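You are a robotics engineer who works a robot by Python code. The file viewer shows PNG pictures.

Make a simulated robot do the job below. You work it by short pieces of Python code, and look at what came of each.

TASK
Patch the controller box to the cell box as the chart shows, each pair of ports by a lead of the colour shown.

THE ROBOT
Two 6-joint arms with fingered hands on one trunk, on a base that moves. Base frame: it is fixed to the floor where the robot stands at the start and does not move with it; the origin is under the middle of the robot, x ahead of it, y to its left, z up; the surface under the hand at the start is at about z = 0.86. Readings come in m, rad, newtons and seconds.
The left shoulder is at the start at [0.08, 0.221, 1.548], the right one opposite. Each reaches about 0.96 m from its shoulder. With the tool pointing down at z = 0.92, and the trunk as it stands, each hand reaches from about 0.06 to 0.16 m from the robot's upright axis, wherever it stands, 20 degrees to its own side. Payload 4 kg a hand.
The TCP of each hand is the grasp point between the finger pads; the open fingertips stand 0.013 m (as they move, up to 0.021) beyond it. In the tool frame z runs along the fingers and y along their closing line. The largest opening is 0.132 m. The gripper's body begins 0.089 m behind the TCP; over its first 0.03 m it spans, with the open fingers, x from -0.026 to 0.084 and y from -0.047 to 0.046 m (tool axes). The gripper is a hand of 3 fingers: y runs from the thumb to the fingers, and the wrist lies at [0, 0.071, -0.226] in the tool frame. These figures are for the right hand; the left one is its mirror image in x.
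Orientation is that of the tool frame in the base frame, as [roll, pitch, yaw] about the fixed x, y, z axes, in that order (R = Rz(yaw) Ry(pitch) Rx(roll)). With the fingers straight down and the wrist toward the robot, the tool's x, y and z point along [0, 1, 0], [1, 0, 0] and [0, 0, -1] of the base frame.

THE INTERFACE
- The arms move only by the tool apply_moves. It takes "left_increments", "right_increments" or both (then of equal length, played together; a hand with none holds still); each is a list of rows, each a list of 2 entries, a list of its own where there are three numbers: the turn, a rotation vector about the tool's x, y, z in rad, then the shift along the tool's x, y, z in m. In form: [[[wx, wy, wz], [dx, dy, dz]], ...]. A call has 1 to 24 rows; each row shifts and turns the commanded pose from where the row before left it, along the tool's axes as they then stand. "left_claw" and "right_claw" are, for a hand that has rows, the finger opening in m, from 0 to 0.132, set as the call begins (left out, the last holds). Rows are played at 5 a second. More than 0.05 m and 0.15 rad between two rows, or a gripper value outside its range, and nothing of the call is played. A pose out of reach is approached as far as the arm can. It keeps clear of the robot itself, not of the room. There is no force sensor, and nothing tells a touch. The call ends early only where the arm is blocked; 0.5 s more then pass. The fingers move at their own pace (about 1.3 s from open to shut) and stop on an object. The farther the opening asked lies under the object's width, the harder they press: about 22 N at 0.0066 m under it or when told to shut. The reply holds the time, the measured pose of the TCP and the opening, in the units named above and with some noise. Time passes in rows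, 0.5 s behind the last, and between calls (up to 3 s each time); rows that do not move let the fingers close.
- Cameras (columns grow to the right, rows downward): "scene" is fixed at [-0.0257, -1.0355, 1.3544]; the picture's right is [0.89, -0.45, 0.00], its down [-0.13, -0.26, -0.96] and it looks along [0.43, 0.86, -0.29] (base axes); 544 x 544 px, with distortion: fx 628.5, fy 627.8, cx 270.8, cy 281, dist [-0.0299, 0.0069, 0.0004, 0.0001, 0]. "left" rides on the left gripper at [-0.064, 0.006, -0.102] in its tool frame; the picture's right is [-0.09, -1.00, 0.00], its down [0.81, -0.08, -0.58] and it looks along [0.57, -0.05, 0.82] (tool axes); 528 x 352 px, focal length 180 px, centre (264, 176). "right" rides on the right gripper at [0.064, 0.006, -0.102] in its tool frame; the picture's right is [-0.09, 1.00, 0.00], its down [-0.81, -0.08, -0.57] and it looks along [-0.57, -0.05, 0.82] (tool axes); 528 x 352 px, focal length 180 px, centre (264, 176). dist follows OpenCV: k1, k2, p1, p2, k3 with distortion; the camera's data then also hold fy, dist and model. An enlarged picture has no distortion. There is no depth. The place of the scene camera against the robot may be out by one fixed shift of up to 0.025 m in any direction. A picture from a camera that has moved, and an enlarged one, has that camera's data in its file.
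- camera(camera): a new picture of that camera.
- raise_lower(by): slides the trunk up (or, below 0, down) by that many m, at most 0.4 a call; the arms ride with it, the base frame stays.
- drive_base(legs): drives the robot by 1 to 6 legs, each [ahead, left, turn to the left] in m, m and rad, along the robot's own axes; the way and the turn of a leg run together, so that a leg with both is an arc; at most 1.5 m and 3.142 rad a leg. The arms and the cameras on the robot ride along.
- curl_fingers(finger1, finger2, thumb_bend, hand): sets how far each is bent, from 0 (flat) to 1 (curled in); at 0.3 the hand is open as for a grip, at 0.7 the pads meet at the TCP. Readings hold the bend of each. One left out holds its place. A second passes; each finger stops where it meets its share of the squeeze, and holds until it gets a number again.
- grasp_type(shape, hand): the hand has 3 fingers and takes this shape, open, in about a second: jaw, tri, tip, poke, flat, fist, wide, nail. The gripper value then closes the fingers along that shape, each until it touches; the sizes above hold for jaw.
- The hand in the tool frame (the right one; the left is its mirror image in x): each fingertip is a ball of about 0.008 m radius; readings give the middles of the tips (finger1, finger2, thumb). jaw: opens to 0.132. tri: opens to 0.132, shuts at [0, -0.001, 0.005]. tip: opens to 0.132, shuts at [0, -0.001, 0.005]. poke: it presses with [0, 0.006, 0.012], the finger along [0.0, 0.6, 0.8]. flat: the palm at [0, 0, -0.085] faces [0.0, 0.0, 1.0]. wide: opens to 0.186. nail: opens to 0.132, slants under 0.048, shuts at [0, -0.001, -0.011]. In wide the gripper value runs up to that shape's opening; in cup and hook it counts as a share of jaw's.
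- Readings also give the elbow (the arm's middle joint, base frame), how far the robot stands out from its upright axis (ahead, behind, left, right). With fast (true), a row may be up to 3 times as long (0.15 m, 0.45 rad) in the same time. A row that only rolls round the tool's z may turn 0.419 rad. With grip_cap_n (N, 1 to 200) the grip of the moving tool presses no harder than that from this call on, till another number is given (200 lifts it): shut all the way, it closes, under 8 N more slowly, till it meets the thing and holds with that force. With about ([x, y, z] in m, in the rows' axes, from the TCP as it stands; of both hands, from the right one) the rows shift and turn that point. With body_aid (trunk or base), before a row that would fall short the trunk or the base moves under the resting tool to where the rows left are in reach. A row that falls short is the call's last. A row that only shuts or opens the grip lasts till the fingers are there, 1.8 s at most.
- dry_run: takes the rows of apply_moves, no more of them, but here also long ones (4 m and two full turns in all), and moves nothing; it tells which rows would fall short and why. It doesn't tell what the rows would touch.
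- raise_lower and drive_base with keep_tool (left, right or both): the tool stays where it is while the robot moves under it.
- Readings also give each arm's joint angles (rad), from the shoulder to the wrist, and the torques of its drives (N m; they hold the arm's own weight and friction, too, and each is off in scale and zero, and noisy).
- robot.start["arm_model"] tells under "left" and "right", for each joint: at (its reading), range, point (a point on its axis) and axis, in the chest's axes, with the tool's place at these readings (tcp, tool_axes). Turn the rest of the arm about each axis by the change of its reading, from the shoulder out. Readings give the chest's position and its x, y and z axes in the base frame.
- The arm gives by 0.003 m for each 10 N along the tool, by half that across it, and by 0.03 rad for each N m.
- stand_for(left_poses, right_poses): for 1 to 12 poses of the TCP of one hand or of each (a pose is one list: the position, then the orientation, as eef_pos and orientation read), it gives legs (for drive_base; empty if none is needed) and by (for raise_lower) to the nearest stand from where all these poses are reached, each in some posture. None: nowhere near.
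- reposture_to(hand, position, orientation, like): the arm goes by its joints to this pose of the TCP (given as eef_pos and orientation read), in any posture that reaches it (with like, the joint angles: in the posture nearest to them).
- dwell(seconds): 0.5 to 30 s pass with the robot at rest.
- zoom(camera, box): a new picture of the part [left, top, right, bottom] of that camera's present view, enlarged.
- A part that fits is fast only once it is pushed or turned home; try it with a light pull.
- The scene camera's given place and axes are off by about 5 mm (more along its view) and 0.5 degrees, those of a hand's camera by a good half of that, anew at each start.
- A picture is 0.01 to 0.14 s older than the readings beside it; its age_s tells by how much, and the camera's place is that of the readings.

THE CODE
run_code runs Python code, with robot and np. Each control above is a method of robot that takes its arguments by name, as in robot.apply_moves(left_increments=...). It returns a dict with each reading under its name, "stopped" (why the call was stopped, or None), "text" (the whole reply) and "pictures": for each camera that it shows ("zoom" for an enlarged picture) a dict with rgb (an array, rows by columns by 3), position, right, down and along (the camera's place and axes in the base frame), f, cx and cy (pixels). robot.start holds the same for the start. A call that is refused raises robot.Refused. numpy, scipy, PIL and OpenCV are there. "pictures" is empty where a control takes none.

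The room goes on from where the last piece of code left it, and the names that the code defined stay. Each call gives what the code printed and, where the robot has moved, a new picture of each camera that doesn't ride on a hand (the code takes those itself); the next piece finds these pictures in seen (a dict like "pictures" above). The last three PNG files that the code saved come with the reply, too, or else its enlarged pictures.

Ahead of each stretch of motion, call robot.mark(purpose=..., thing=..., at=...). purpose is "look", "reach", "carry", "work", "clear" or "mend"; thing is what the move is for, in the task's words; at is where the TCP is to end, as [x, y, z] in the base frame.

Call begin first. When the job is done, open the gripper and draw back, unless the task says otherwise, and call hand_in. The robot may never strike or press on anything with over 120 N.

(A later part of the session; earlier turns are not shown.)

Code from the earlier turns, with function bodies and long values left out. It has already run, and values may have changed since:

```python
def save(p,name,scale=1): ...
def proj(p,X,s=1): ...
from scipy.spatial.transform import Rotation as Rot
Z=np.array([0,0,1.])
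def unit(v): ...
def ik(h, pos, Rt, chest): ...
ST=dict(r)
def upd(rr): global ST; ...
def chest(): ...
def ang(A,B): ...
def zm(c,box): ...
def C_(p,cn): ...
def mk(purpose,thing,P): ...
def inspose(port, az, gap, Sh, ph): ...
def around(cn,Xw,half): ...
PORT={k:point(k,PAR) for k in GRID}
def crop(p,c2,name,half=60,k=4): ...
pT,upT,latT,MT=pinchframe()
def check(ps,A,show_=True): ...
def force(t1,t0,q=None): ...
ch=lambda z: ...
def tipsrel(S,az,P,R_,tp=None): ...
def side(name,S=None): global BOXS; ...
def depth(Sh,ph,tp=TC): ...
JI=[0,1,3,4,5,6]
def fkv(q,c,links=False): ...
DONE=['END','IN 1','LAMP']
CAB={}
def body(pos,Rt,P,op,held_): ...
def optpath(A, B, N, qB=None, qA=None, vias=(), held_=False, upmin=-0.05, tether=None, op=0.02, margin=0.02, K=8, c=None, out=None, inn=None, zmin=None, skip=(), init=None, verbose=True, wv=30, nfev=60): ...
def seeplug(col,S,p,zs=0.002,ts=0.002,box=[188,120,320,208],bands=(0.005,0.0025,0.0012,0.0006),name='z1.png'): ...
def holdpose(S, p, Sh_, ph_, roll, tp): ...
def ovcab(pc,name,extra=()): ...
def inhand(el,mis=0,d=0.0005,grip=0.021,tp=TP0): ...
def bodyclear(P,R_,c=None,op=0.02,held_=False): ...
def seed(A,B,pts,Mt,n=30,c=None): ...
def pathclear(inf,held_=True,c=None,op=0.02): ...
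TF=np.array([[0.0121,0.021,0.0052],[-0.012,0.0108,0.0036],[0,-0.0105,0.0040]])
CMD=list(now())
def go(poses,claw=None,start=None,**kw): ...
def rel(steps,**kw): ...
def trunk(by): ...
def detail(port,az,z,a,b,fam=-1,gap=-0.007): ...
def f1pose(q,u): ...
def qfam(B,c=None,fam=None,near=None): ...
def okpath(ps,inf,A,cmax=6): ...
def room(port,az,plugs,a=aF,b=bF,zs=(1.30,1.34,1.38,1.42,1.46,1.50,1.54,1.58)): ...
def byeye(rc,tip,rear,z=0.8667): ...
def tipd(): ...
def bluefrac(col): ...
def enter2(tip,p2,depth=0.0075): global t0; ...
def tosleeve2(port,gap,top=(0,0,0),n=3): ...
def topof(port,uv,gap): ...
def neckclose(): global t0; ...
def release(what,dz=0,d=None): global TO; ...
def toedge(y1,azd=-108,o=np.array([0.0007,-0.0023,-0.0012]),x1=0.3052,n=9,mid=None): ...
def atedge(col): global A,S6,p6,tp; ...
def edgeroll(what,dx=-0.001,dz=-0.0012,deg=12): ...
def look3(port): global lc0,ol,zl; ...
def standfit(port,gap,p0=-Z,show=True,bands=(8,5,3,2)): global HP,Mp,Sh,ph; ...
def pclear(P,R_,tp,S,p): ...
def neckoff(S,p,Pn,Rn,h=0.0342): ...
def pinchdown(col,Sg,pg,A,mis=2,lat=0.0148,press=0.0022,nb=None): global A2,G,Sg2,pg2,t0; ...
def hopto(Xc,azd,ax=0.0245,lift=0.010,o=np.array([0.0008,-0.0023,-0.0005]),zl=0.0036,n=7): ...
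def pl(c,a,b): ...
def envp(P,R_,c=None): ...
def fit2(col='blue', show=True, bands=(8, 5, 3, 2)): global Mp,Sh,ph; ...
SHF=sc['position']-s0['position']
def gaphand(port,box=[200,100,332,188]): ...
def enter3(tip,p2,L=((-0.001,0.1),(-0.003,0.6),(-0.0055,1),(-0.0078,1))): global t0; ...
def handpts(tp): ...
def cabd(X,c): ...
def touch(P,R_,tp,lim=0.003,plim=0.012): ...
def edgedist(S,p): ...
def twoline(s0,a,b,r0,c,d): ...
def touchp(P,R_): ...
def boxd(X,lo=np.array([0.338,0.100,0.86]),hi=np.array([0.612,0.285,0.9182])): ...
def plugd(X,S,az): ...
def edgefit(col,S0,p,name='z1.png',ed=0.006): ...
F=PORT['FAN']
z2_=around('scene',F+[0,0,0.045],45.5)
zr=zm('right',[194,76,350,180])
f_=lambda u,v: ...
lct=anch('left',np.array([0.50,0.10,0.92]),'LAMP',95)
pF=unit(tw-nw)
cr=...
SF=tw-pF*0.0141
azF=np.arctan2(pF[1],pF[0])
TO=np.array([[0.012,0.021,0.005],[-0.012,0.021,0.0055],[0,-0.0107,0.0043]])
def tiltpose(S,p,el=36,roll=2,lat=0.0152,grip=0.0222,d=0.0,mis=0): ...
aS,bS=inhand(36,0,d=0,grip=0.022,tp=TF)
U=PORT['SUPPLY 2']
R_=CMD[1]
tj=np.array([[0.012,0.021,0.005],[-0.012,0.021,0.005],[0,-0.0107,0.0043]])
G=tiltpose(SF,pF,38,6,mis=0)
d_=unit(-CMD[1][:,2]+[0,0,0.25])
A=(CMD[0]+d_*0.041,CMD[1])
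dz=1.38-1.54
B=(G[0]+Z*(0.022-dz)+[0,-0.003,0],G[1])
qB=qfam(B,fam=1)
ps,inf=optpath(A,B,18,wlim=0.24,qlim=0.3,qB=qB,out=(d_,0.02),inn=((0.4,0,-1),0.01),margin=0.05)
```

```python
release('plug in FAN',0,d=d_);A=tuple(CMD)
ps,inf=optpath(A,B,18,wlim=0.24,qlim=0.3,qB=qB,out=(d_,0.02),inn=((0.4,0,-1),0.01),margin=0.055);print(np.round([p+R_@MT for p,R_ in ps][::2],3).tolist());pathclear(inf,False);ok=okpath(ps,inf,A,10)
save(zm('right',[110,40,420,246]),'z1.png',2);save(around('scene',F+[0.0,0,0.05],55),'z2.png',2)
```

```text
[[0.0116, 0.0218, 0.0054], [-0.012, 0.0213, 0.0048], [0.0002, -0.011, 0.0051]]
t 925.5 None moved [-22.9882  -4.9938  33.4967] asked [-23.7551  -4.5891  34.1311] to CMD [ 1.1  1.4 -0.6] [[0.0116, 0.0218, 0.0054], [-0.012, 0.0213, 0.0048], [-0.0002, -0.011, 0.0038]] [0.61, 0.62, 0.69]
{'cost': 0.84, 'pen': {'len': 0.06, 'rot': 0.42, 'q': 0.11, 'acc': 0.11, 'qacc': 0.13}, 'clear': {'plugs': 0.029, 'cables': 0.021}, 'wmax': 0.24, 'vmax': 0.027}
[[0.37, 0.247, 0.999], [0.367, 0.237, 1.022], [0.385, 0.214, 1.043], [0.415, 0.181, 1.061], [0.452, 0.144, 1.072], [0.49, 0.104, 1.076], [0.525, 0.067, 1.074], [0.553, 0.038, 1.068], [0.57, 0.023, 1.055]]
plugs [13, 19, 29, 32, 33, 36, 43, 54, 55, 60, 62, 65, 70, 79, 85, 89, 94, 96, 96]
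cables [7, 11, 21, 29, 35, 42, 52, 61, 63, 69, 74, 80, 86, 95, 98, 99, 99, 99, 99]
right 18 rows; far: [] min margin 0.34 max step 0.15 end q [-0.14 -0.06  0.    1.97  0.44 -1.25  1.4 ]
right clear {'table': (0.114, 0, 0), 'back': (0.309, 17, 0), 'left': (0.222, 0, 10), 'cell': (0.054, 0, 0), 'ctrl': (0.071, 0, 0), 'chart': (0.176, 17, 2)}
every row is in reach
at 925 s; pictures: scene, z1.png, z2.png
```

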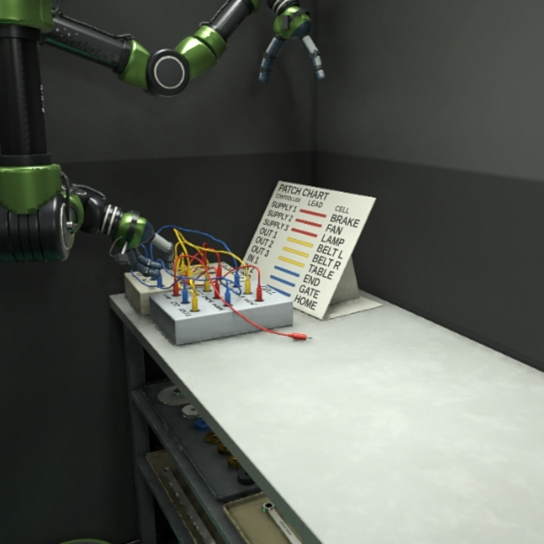

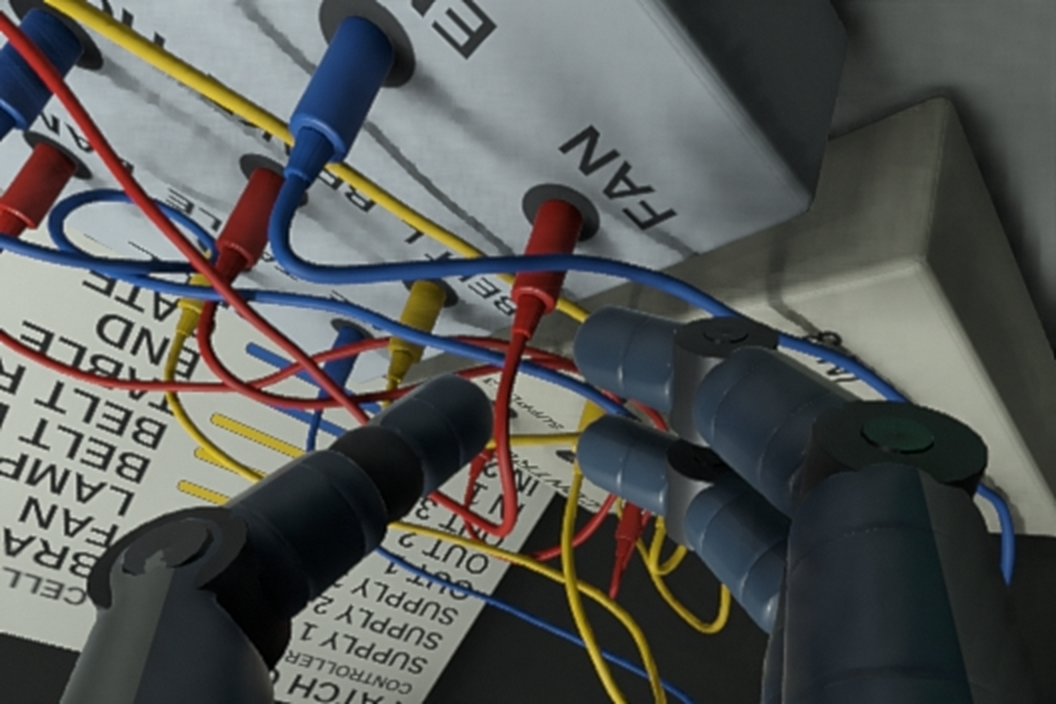

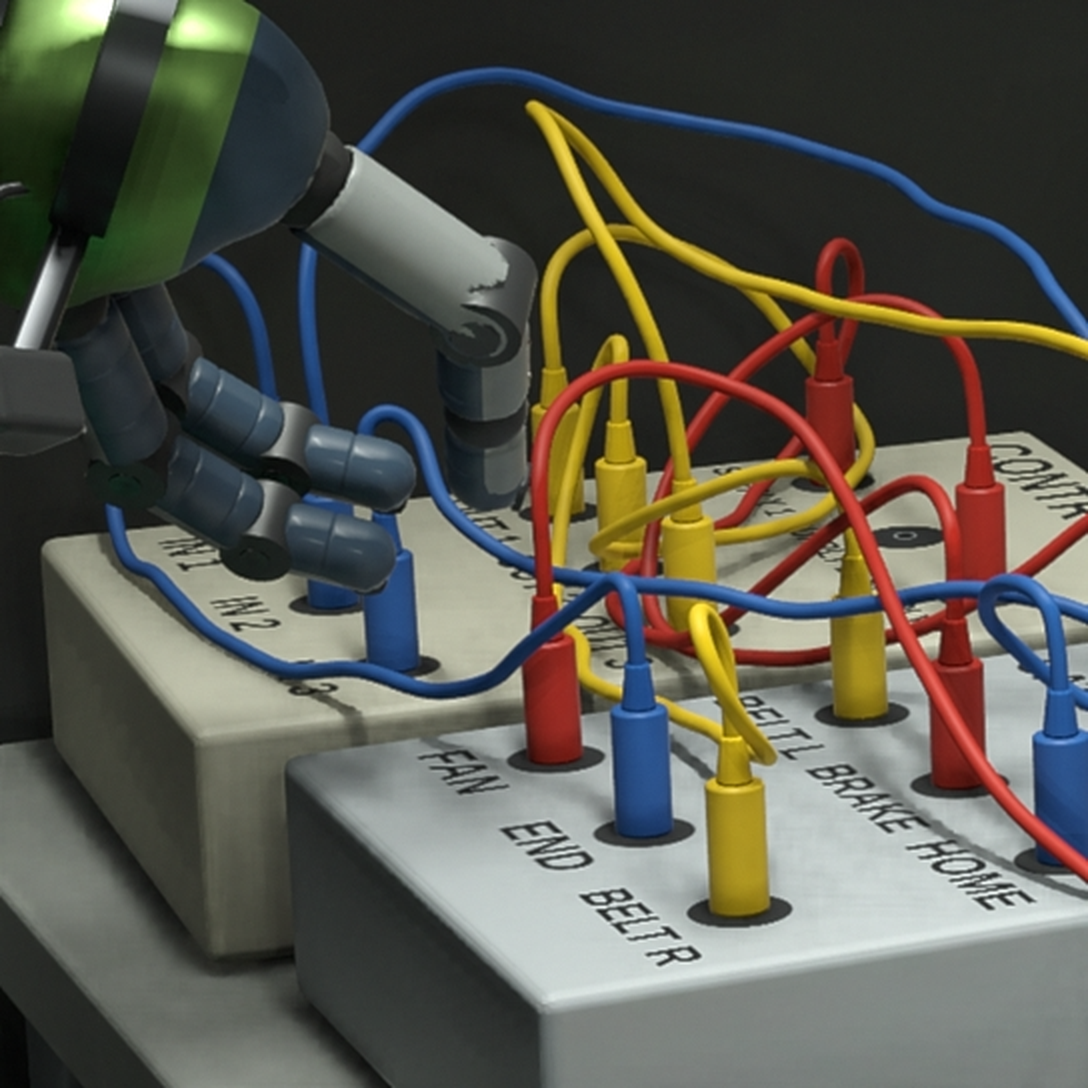

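```python
if ok:
    mk('reach','last red lead, second plug',G[0]);go(ps,fast=True,grip_cap_n=15);trunk(dz)
```

```text
t 929.8 err [1.5 1.6 0.8] to CMD [1.5 1.6 0.8] [-0.001  0.002  0.   ] cz 1.539
932.4 None [0.0051, 0.1691, 1.3798] to CMD [ 1.1  1.9 -1.1] [[0.0116, 0.0218, 0.0054], [-0.012, 0.0213, 0.0048], [-0.0002, -0.011, 0.0038]]
at 932 s; pictures: scene, 3867_zoom.png
```

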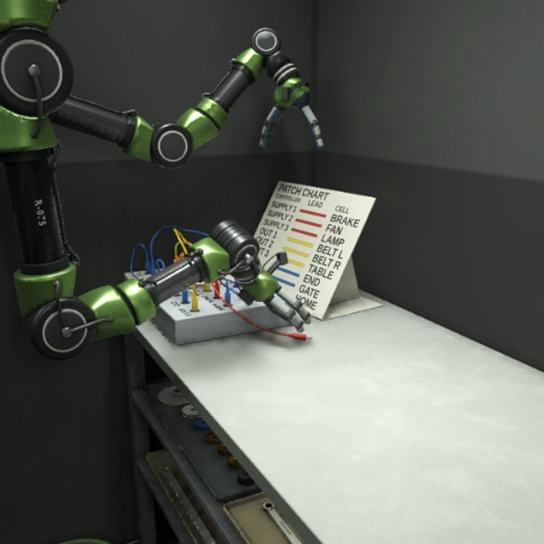

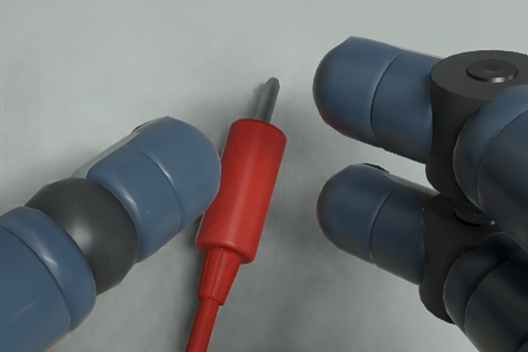

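```python
tp=np.array(ST['right_fingertips'])
def seetilt(col,S,p,box=[188,110,332,206],ts=0.01):
    # the plug rests on its front rim: the shoulder's height is known
    return seeplug(col,np.r_[S[:2],0.8606+0.006*np.cos(np.arcsin(p[2]))],p,zs=0.00005,ts=ts,box=box)
Sg,pg,A=seetilt('red',SF,pF,box=[188,90,332,186]);print(tipsrel(Sg,np.arctan2(pg[1],pg[0]),*A,tp=tp).tolist(),(A[0]-CMD[0])*1e3,tp.tolist());zA=side('z2.png',Sg+[-0.015,0.008,0.012]);save(around('scene',np.array([0.53,0.05,0.92]),80),'z3.png',2)
```

```text
S [0.5918 0.0146 0.8665] az -22.3 tilt -9.9 misfit [0.079] shift [] bleed [0.4]
[[-0.2, -9.1, 40.3], [15.7, -18.5, 25.6], [20.0, 15.6, 26.2]] [ 1.1432  1.9279 -1.1122] [[0.0116, 0.0218, 0.0054], [-0.012, 0.0213, 0.0048], [-0.0002, -0.011, 0.0038]]
at 932 s; pictures: z1.png, z2.png, z3.png
```

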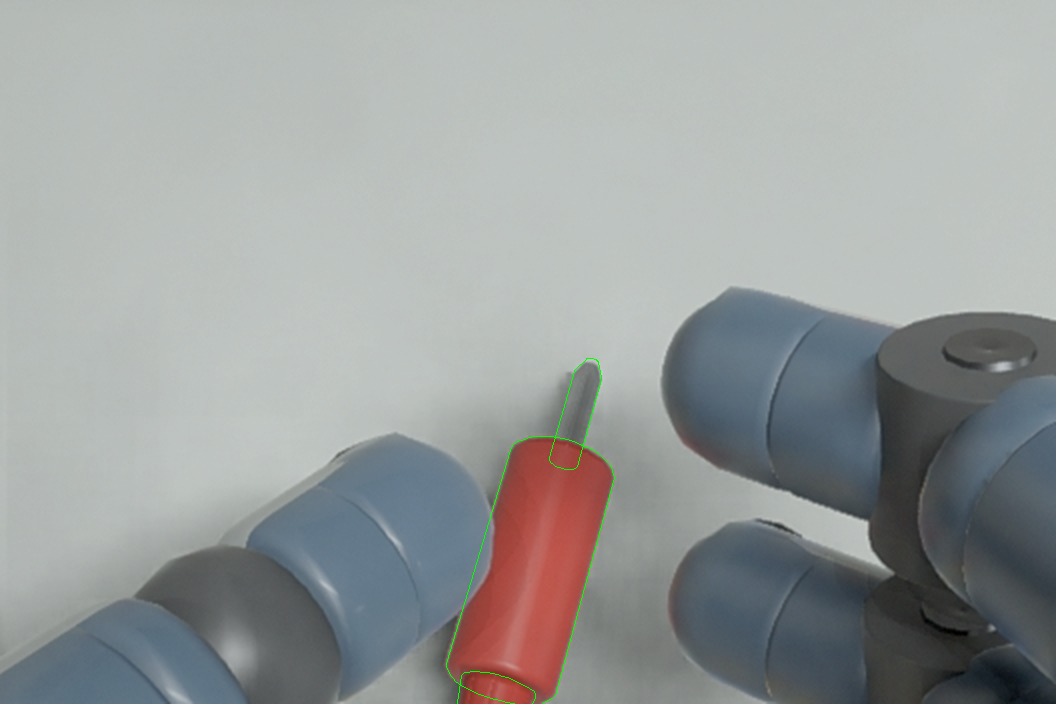

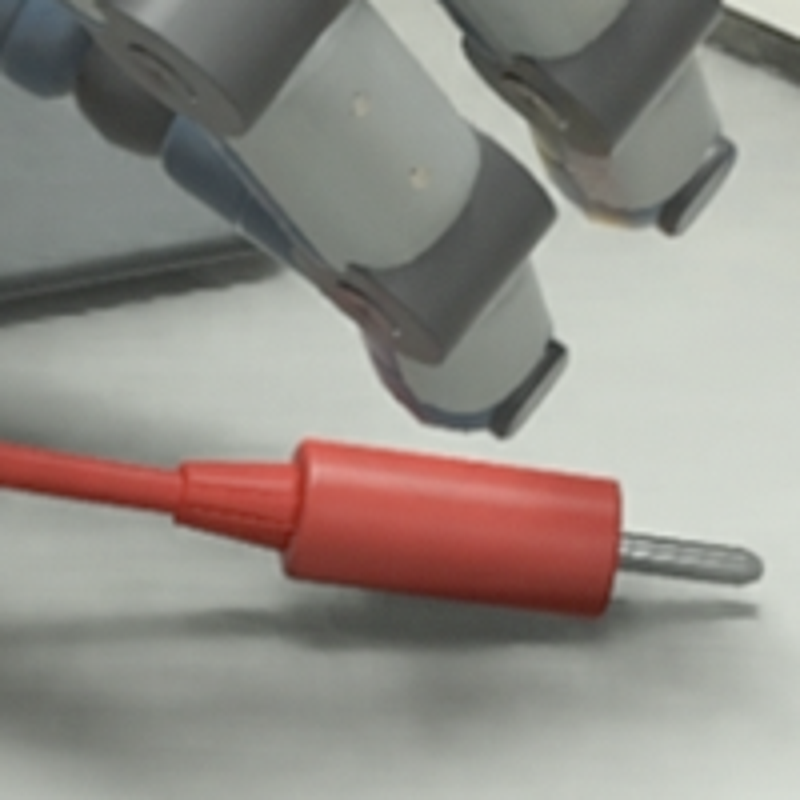

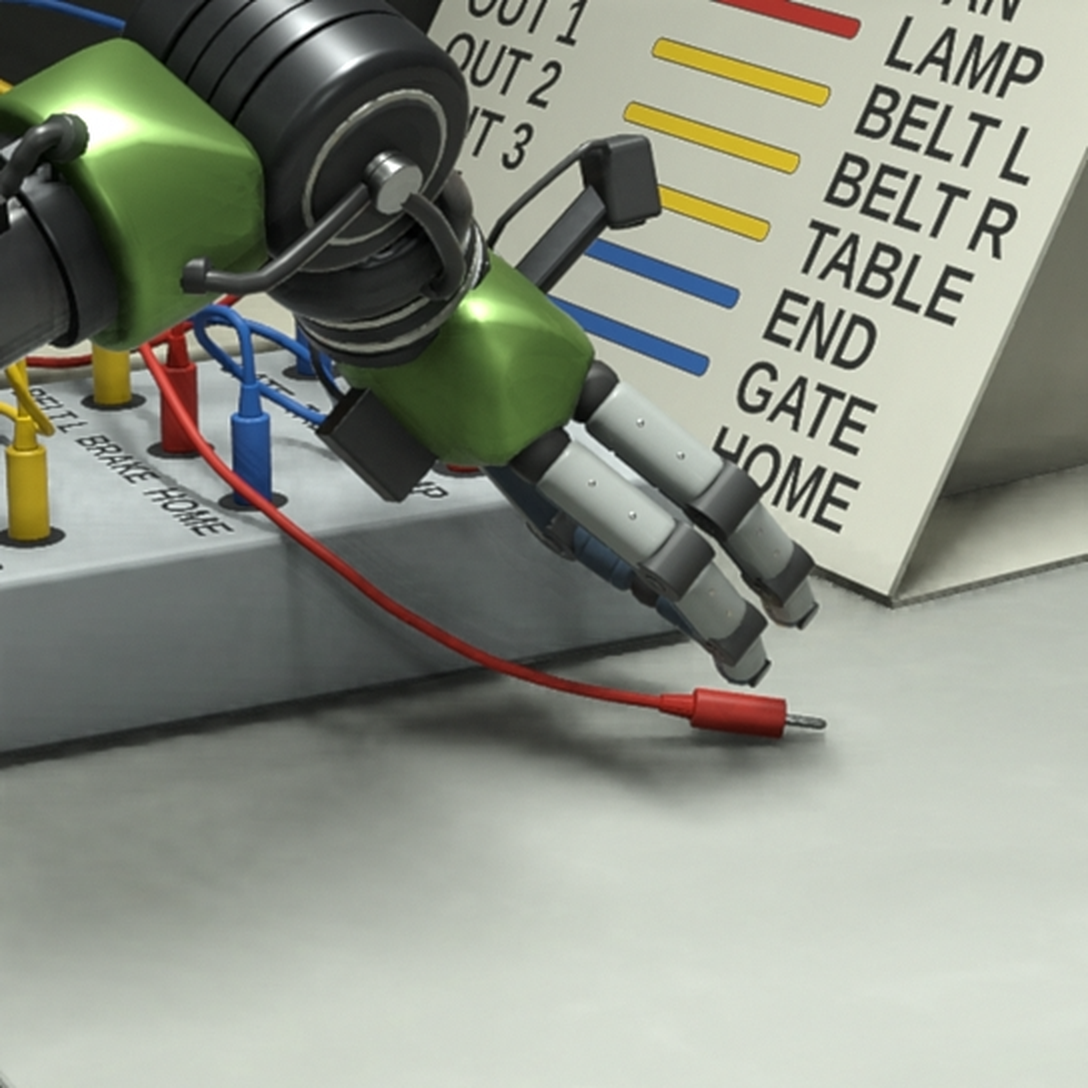

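```python
G=tiltpose(Sg,pg,38,6,lat=0.0156,grip=0.0222);left_=unit(np.cross(Z,pg));t0=ST['right_joint torques'];print(tipsrel(Sg,np.arctan2(pg[1],pg[0]),*G,tp=TF).tolist(),np.degrees(ang(A[1],G[1])))
go([(G[0]+Z*z+left_*l,G[1]) for z,l in((0.017,0.001),(0.010,0.0008),(0.004,0.0004),(0.0005,0),(-0.0005,0))],start=A);print(force(ST['right_joint torques'],t0))
```

```text
[[2.0, -7.5, 19.7], [22.1, -8.4, 2.7], [21.6, 15.6, 5.2]] 0.8548710085992189
t 933.7 err [-0.6 -2.2  1.6] to CMD [ 0.4 -0.4  0.5] [-0.003  0.008 -0.002] cz 1.3798
[-0.779  -0.0547  0.6422]
at 934 s; pictures: scene
```

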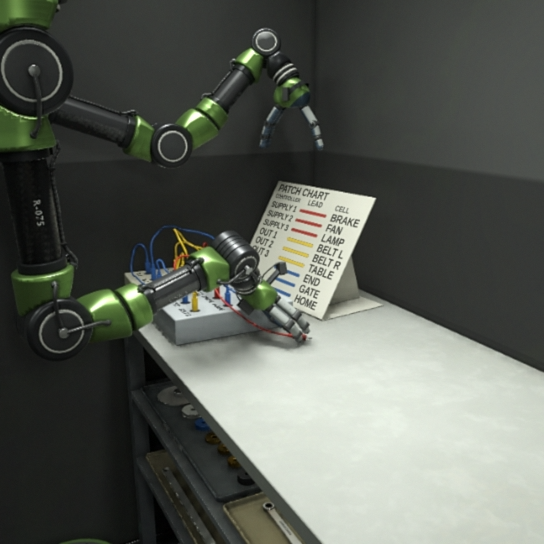

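```python
tp=np.array(ST['right_fingertips']);Sg2,pg2,A2=seetilt('red',Sg,pg);print(tipsrel(Sg2,np.arctan2(pg2[1],pg2[0]),*A2,tp=tp).tolist(),tipsrel(Sg2,np.arctan2(pg2[1],pg2[0]),*A2,tp=TF).tolist(),np.round(depth(A2[1].T@(Sg2-A2[0]),A2[1].T@pg2,TF),1),(A2[0]-G[0])*1e3);zA=side('z2.png',Sg+[-0.015,0.008,0.008])
```

```text
S [0.5936 0.014  0.8666] az -22.4 tilt -8.7 misfit [0.149] shift [] bleed [0.8]
[[2.7, -8.9, 20.5], [18.6, -18.4, 5.9], [23.3, 15.6, 6.6]] [[2.8, -7.9, 20.8], [22.9, -8.8, 3.9], [22.4, 15.1, 6.3]] [ 1.3 23.2 39.4] [ 0.908  -0.6394  1.2222]
at 934 s; pictures: z1.png, z2.png
```

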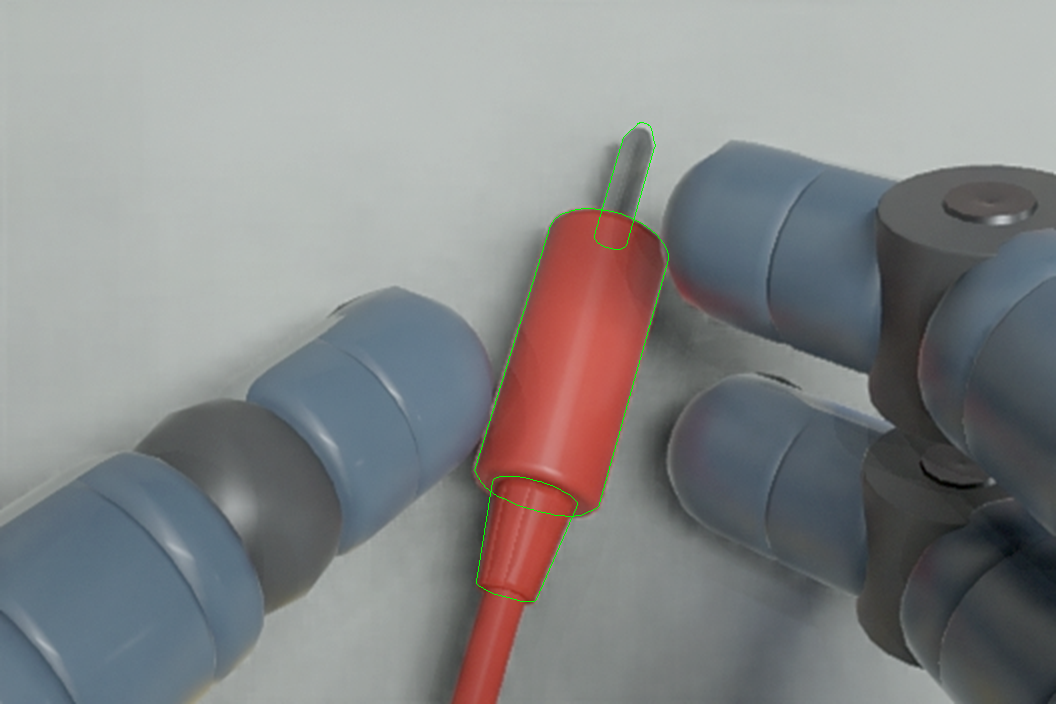

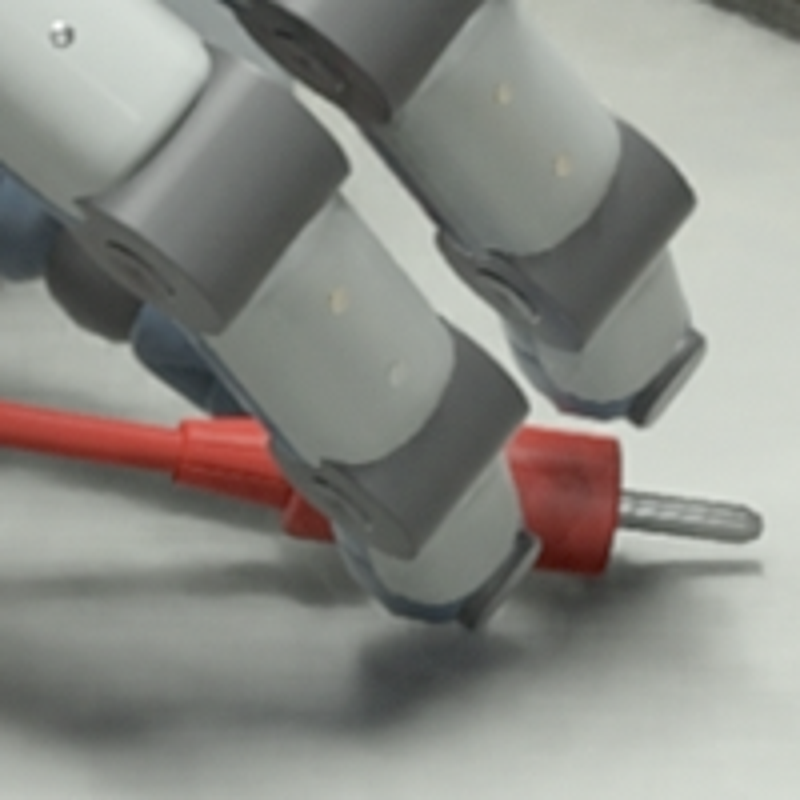

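```python
ph_=unit(pg2*[1,1,0]);rel([ph_*0.0008-Z*0.0014]);r=upd(robot.curl_fingers(finger2=0.73,hand='right'));print(r['right_bend'],r['right_fingertips'],tipd(),force(ST['right_joint torques'],t0))
```

```text
t 934.3 None moved [-1.6475 -1.4481 -2.3356] asked [ 0.7397 -0.3048 -1.4   ] to CMD [-0.4  0.1 -0.4] [[0.0116, 0.0218, 0.0054], [-0.012, 0.0213, 0.0048], [-0.0002, -0.011, 0.0038]] [0.61, 0.62, 0.69]
[0.61, 0.69, 0.69] [[0.0116, 0.0218, 0.0054], [-0.012, 0.0104, 0.0039], [-0.0002, -0.011, 0.0038]] 24.437880431821416 [-0.7201 -0.3631 -2.3749]
at 936 s; pictures: scene, 3879_zoom.png, 3881_zoom.png, 3882_zoom.png
```

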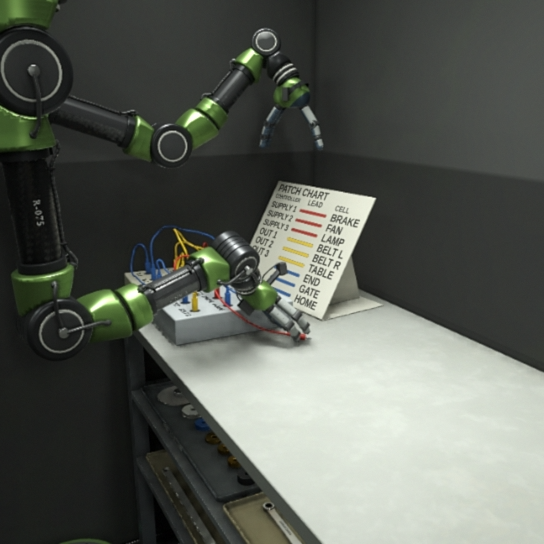

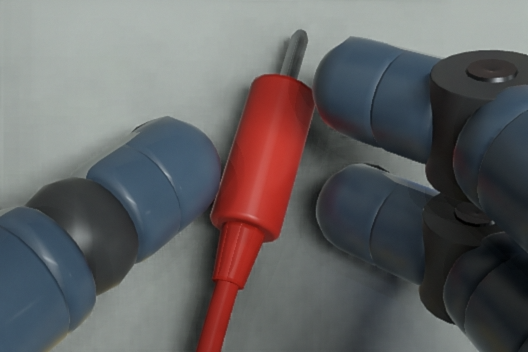

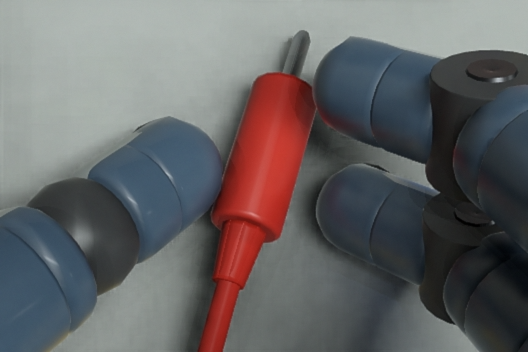

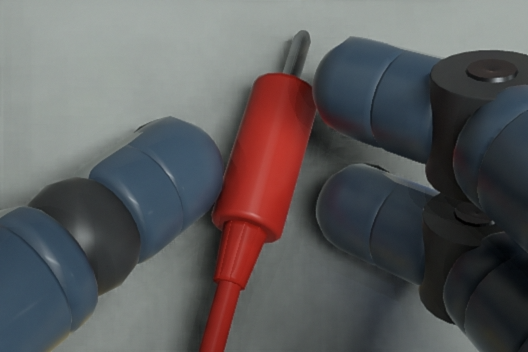

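```python
tp=np.array(ST['right_fingertips']);zs_=around('scene',Sg2+[-0.012,0.008,0.006],45.5);s0=C_(zs_,'scene');s0['position']=s0['position']+SHF;o=crop(zs_,proj(s0,Sg2+[-0.012,0.006,0.003],2),'z2.png',170,3);print(o)
Sg3,pg3,A3=seetilt('red',Sg2,pg2);print(np.round(depth(A3[1].T@(Sg3-A3[0]),A3[1].T@pg3,tp),1),tipsrel(Sg3,np.arctan2(pg3[1],pg3[0]),*A3,tp=tp).tolist(),[round(np.linalg.norm(np.cross(A3[0]+A3[1]@t-Sg3,pg3))*1e3,1) for t in tp])
```

```text
(378, 404)
S [0.5926 0.014  0.8665] az -28.3 tilt -8.0 misfit [0.104] shift [] bleed [0.2]
[ 0.7 22.1 41.1] [[0.1, -9.1, 19.0], [20.4, -11.0, 2.6], [23.0, 13.2, 5.1]] [np.float64(20.9), np.float64(11.0), np.float64(13.3)]
at 936 s; pictures: z2.png, z1.png
```

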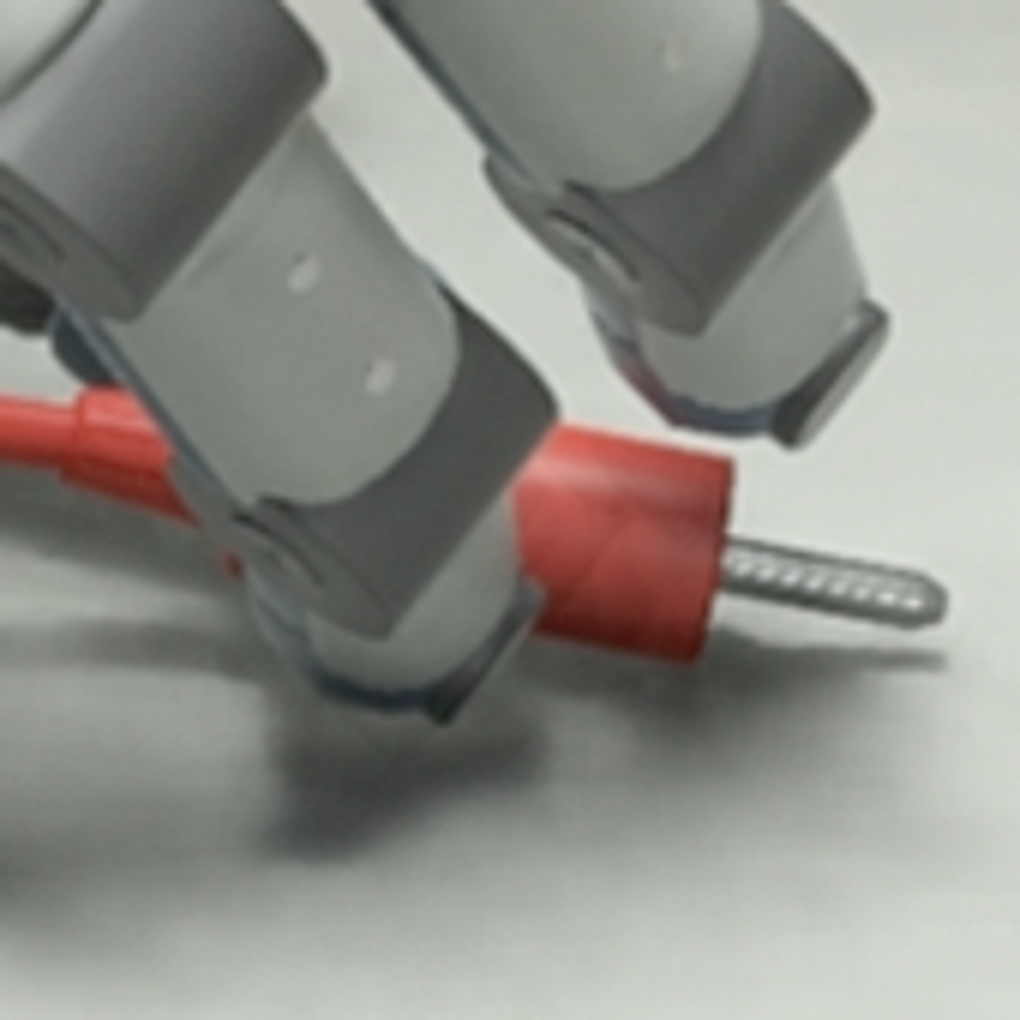

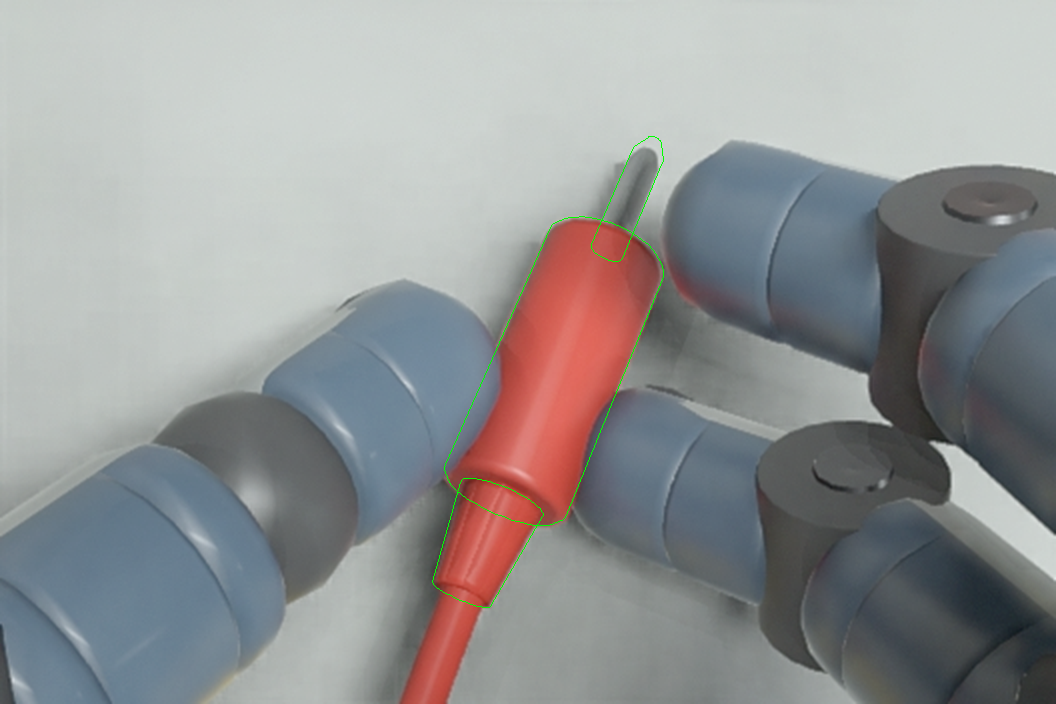

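```python
zr_=zm('right',[188,110,332,206]);r0=C_(zr_,'right');p=twoline(s0,(378+945/3,404+602/3),(378+75/3,404+425/3),r0,(647,150),(461,594))
Sg3,pg3,A3=seetilt('red',Sg3,p,ts=0.002);Pn,Rn=A3;Sh,ph=Rn.T@(Sg3-Pn),Rn.T@pg3;Mp=Sh+ph*((((tp[1]+tp[2])/2)-Sh)@ph);print(np.round(depth(Sh,ph,tp),1),[round(np.linalg.norm(np.cross(t-Sh,ph))*1e3,1) for t in tp],(tp[2]-tp[1])@ph*1e3)
own=CAB.pop('r0');U=PORT['SUPPLY 2']
for az in(-30,-22,-15):
    print('lean',az);detail('SUPPLY 2',az,1.38,Sh,ph,fam=1)
    for dx,g in((0.03,0.09),(0.03,0.07),(0.03,0.05),(0.03,0.03),(0.015,0.02),(0,0.016),(0,0.003),(0,-0.008)):
        B=inspose('SUPPLY 2',az,g,Sh,ph);print('    ',dx,g,touchp(B[0]+[dx,0,0],B[1]))
```

```text
az -28.3 tilt -11.8
S [0.5923 0.0142 0.8665] az -28.6 tilt -11.7 misfit [0.109] shift [] bleed [0.2]
[-0.6 21.8 37.5] [np.float64(20.8), np.float64(11.2), np.float64(13.1)] -3.1929173284930714
lean -30
-30 0.63 [-0.47, 0.72, 0.0, 0.87, 1.2, -1.38, 2.18] {'SUPPLY 3': (8, 12)}
     0.03 0.09 {}
     0.03 0.07 {}
     0.03 0.05 {}
     0.03 0.03 {}
     0.015 0.02 {}
     0 0.016 {'red8': {'f2.1': 1, 'f2.2': 0}, 'b2': {'f2.3': 1, 'plug9': 1}}
     0 0.003 {'red8': {'f2.2': 0}}
     0 -0.008 {'red8': {'f2.2': 0, 'f2.3': 2}, 'SUPPLY 3': ('f2.2', 0)}
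lean -22
-22 0.54 [-0.47, 0.86, 0.0, 0.62, 1.22, -1.46, 2.03] {'SUPPLY 3': (10, 12)}
     0.03 0.09 {}
     0.03 0.07 {}
     0.03 0.05 {}
     0.03 0.03 {}
     0.015 0.02 {}
     0 0.016 {'b2': {'plug9': 1}}
     0 0.003 {}
     0 -0.008 {'SUPPLY 3': ('f2.2', 4)}
lean -15
-15 -
     0.03 0.09 {}
     0.03 0.07 {}
     0.03 0.05 {}
     0.03 0.03 {}
     0.015 0.02 {}
     0 0.016 {'b2': {'plug9': 1}}
     0 0.003 {}
     0 -0.008 {}
at 936 s; pictures: z1.png
```

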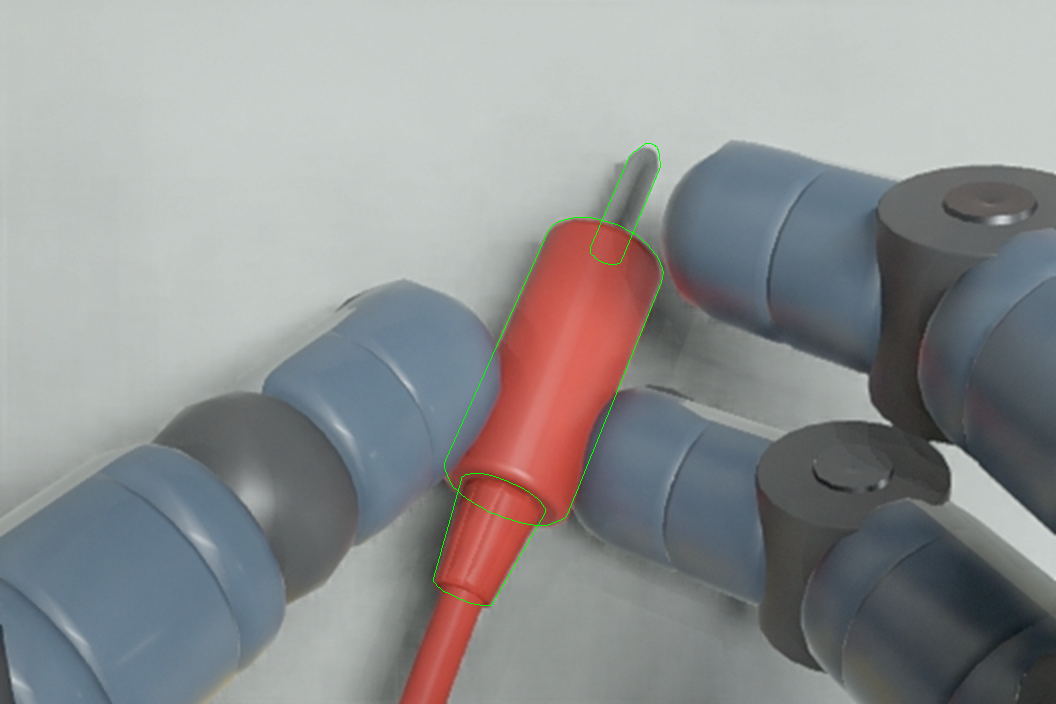

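```python
import traceback
def leftclear(Q,c):
    Pl=np.array(ST['left_eef_pos']);Rl=Rot.from_euler('xyz',ST['left_orientation']).as_matrix();tl=np.array(ST['left_fingertips']);X=[];r=[]
    for t,b in zip(tl,[(tl[0][0],0.045,-0.088),(tl[1][0],0.045,-0.088),(0,-0.045,-0.09)]):
        for s in np.linspace(0,1,5): X.append(t*(1-s)+np.array(b)*s);r.append(0.018)
    X+=[(0,0,-0.125),(-0.064,0.006,-0.105),(0,0.04,-0.19)];r+=[0.045,0.025,0.05];X=Pl+np.array(X,float)@Rl.T
    pe,Re,Pe=fkv(Q[:,JI],c,True);b,rad=body(pe,Re,Pe,0.02,True)
    return (np.linalg.norm(b[:,:,None]-X,axis=-1)-rad[None,:,None]-np.array(r)).min((1,2))
def lookU():
    global zr,z2_,oU
    zr=zm('right',[194,92,338,188]);z2_=around('scene',U+[0,0,0.03],45.5);save(zr,'z1.png',2);oU=crop(z2_,proj(C_(z2_,'scene'),U+[0,0,0.02],2),'z2.png',120,4);print('crop origin',oU,'x4')
A=tuple(CMD);cc=chest();B=inspose('SUPPLY 2',-24,0.017,Sh,ph);B=(B[0]+[0.011,0,0],B[1]);qB=qfam(B,cc,1);print(np.round(qB,2));cands=[]
for V,fr in [([[0.558,0.015,0.97],[0.495,0.11,1.11],[0.548,0.31,1.095],[0.564,0.388,1.025]],(0.08,0.5,0.92,1)),([[0.558,0.015,0.97],[0.505,0.11,1.09],[0.548,0.31,1.075],[0.562,0.388,1.015]],(0.08,0.45,0.88,1)),([[0.56,0.015,0.97],[0.52,0.12,1.075],[0.545,0.30,1.07],[0.56,0.385,1.01]],(0.08,0.4,0.8,1))]:
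    try:
        Q0=seed(A,B,list(zip(V,fr)),Mp,c=cc)
        ps,inf=optpath(A,B,24,held_=True,init=Q0,vias=V,wv=22,upmin=-0.05,out=((-0.1,-0.12,1),0.025),inn=((-0.3,0.05,-1),0.02),margin=0.025,c=cc,qB=qB,K=9)
        lc_=leftclear(inf['Q'],cc);steps=max(ang(a[1],b[1]) for a,b in zip([A]+ps,ps)),max(np.linalg.norm(a[0]-b[0]) for a,b in zip([A]+ps,ps));print('left hand',np.round(lc_*1e3).astype(int).tolist(),steps)
        good=inf['cost']<7 and lc_.min()>0.015 and min(list(inf['clear'].values())+[1])>0.003 and steps[0]<0.148 and steps[1]<0.0495
        if good and check(ps,A): cands.append((ps,inf));break
    except Exception: traceback.print_exc()
if cands:
    ps,inf=cands[0];print(np.round([p_+R_@Mp for p_,R_ in ps],3).tolist());pathclear(inf,c=cc)
    mk('carry','last red lead, second plug to SUPPLY 2',B[0]);go(ps);upd(robot.dwell(seconds=0.5));print(ST['right_fingertips'],tipd(),ST['right_joint angles'])
    lookU();save(around('scene',np.array([0.51,0.28,0.99]),85),'z3.png',2)
else: print('NOT RUN')
```

```text
[-0.47  0.85  0.    0.72  1.21 -1.47  2.11]
{'cost': 0.96, 'pen': {'len': 0.15, 'rot': 0.06, 'q': 0.08, 'acc': 0.29, 'qacc': 0.17, 'clear': 0.05, 'via3': 0.04, 'in': 0.09}, 'clear': {'cell': 0.037, 'plugs': 0.031, 'cables': 0.021, 'larm': 0.036}, 'wmax': 0.108, 'vmax': 0.034, 'upmin': 0.0, 'end': [0.166, 0.159]}
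left hand [368, 363, 355, 349, 345, 341, 337, 332, 324, 311, 293, 270, 241, 209, 177, 149, 116, 90, 77, 72, 71, 76, 80, 92, 101] (np.float64(0.10847376475293673), np.float64(0.034477521012354545))
right 24 rows; far: [] min margin 0.15 max step 0.15 end q [-0.47  0.85  0.    0.72  1.21 -1.47  2.11]
right clear {'table': (0.015, 0, 1), 'back': (0.19, 21, 10), 'left': (0.096, 23, 2), 'cell': (0.028, 0, 5), 'ctrl': (0.027, 23, 0), 'chart': (0.07, 23, 8)}
every row is in reach
[[0.571, 0.022, 0.884], [0.567, 0.018, 0.91], [0.562, 0.016, 0.939], [0.556, 0.018, 0.965], [0.546, 0.024, 0.993], [0.534, 0.034, 1.022], [0.522, 0.048, 1.049], [0.511, 0.066, 1.073], [0.503, 0.087, 1.092], [0.5, 0.112, 1.106], [0.5, 0.14, 1.115], [0.505, 0.171, 1.12], [0.512, 0.203, 1.121], [0.522, 0.235, 1.117], [0.532, 0.267, 1.11], [0.543, 0.296, 1.1], [0.553, 0.323, 1.086], [0.563, 0.347, 1.069], [0.57, 0.365, 1.05], [0.575, 0.378, 1.031], [0.574, 0.386, 1.014], [0.566, 0.39, 0.996], [0.554, 0.391, 0.98], [0.547, 0.392, 0.971]]
table [2, 15, 40, 67, 91, 99, 99, 99, 99, 99, 99, 99, 99, 99, 99, 99, 99, 99, 99, 99, 99, 99, 99, 85, 76]
cell [7, 19, 37, 53, 71, 89, 99, 99, 99, 99, 99, 99, 99, 99, 99, 99, 99, 99, 99, 99, 99, 99, 95, 82, 76]
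ctrl [99, 99, 99, 99, 99, 99, 99, 99, 99, 99, 99, 99, 99, 99, 99, 99, 99, 99, 99, 97, 78, 61, 42, 25, 17]
plugs [29, 31, 39, 51, 61, 66, 75, 83, 94, 95, 97, 99, 99, 99, 99, 92, 89, 73, 64, 55, 47, 41, 31, 16, 9]
cables [37, 43, 51, 69, 78, 84, 92, 97, 99, 99, 99, 99, 99, 95, 85, 77, 62, 50, 44, 33, 26, 23, 21, 17, 12]
t 942.2 err [ 2.5  2.7 -1.3] to CMD [ 2.5  2.7 -1.3] [-0.003  0.005 -0.   ] cz 1.3799
[[0.0116, 0.0218, 0.0054], [-0.012, 0.0121, 0.0054], [0.0007, -0.0093, 0.0038]] 24.936118382779625 [-0.476, 0.846, 0.0, 0.728, 1.208, -1.466, 2.129]
crop origin (426, 470) x4
at 943 s; pictures: scene, z1.png, z2.png, z3.png
```

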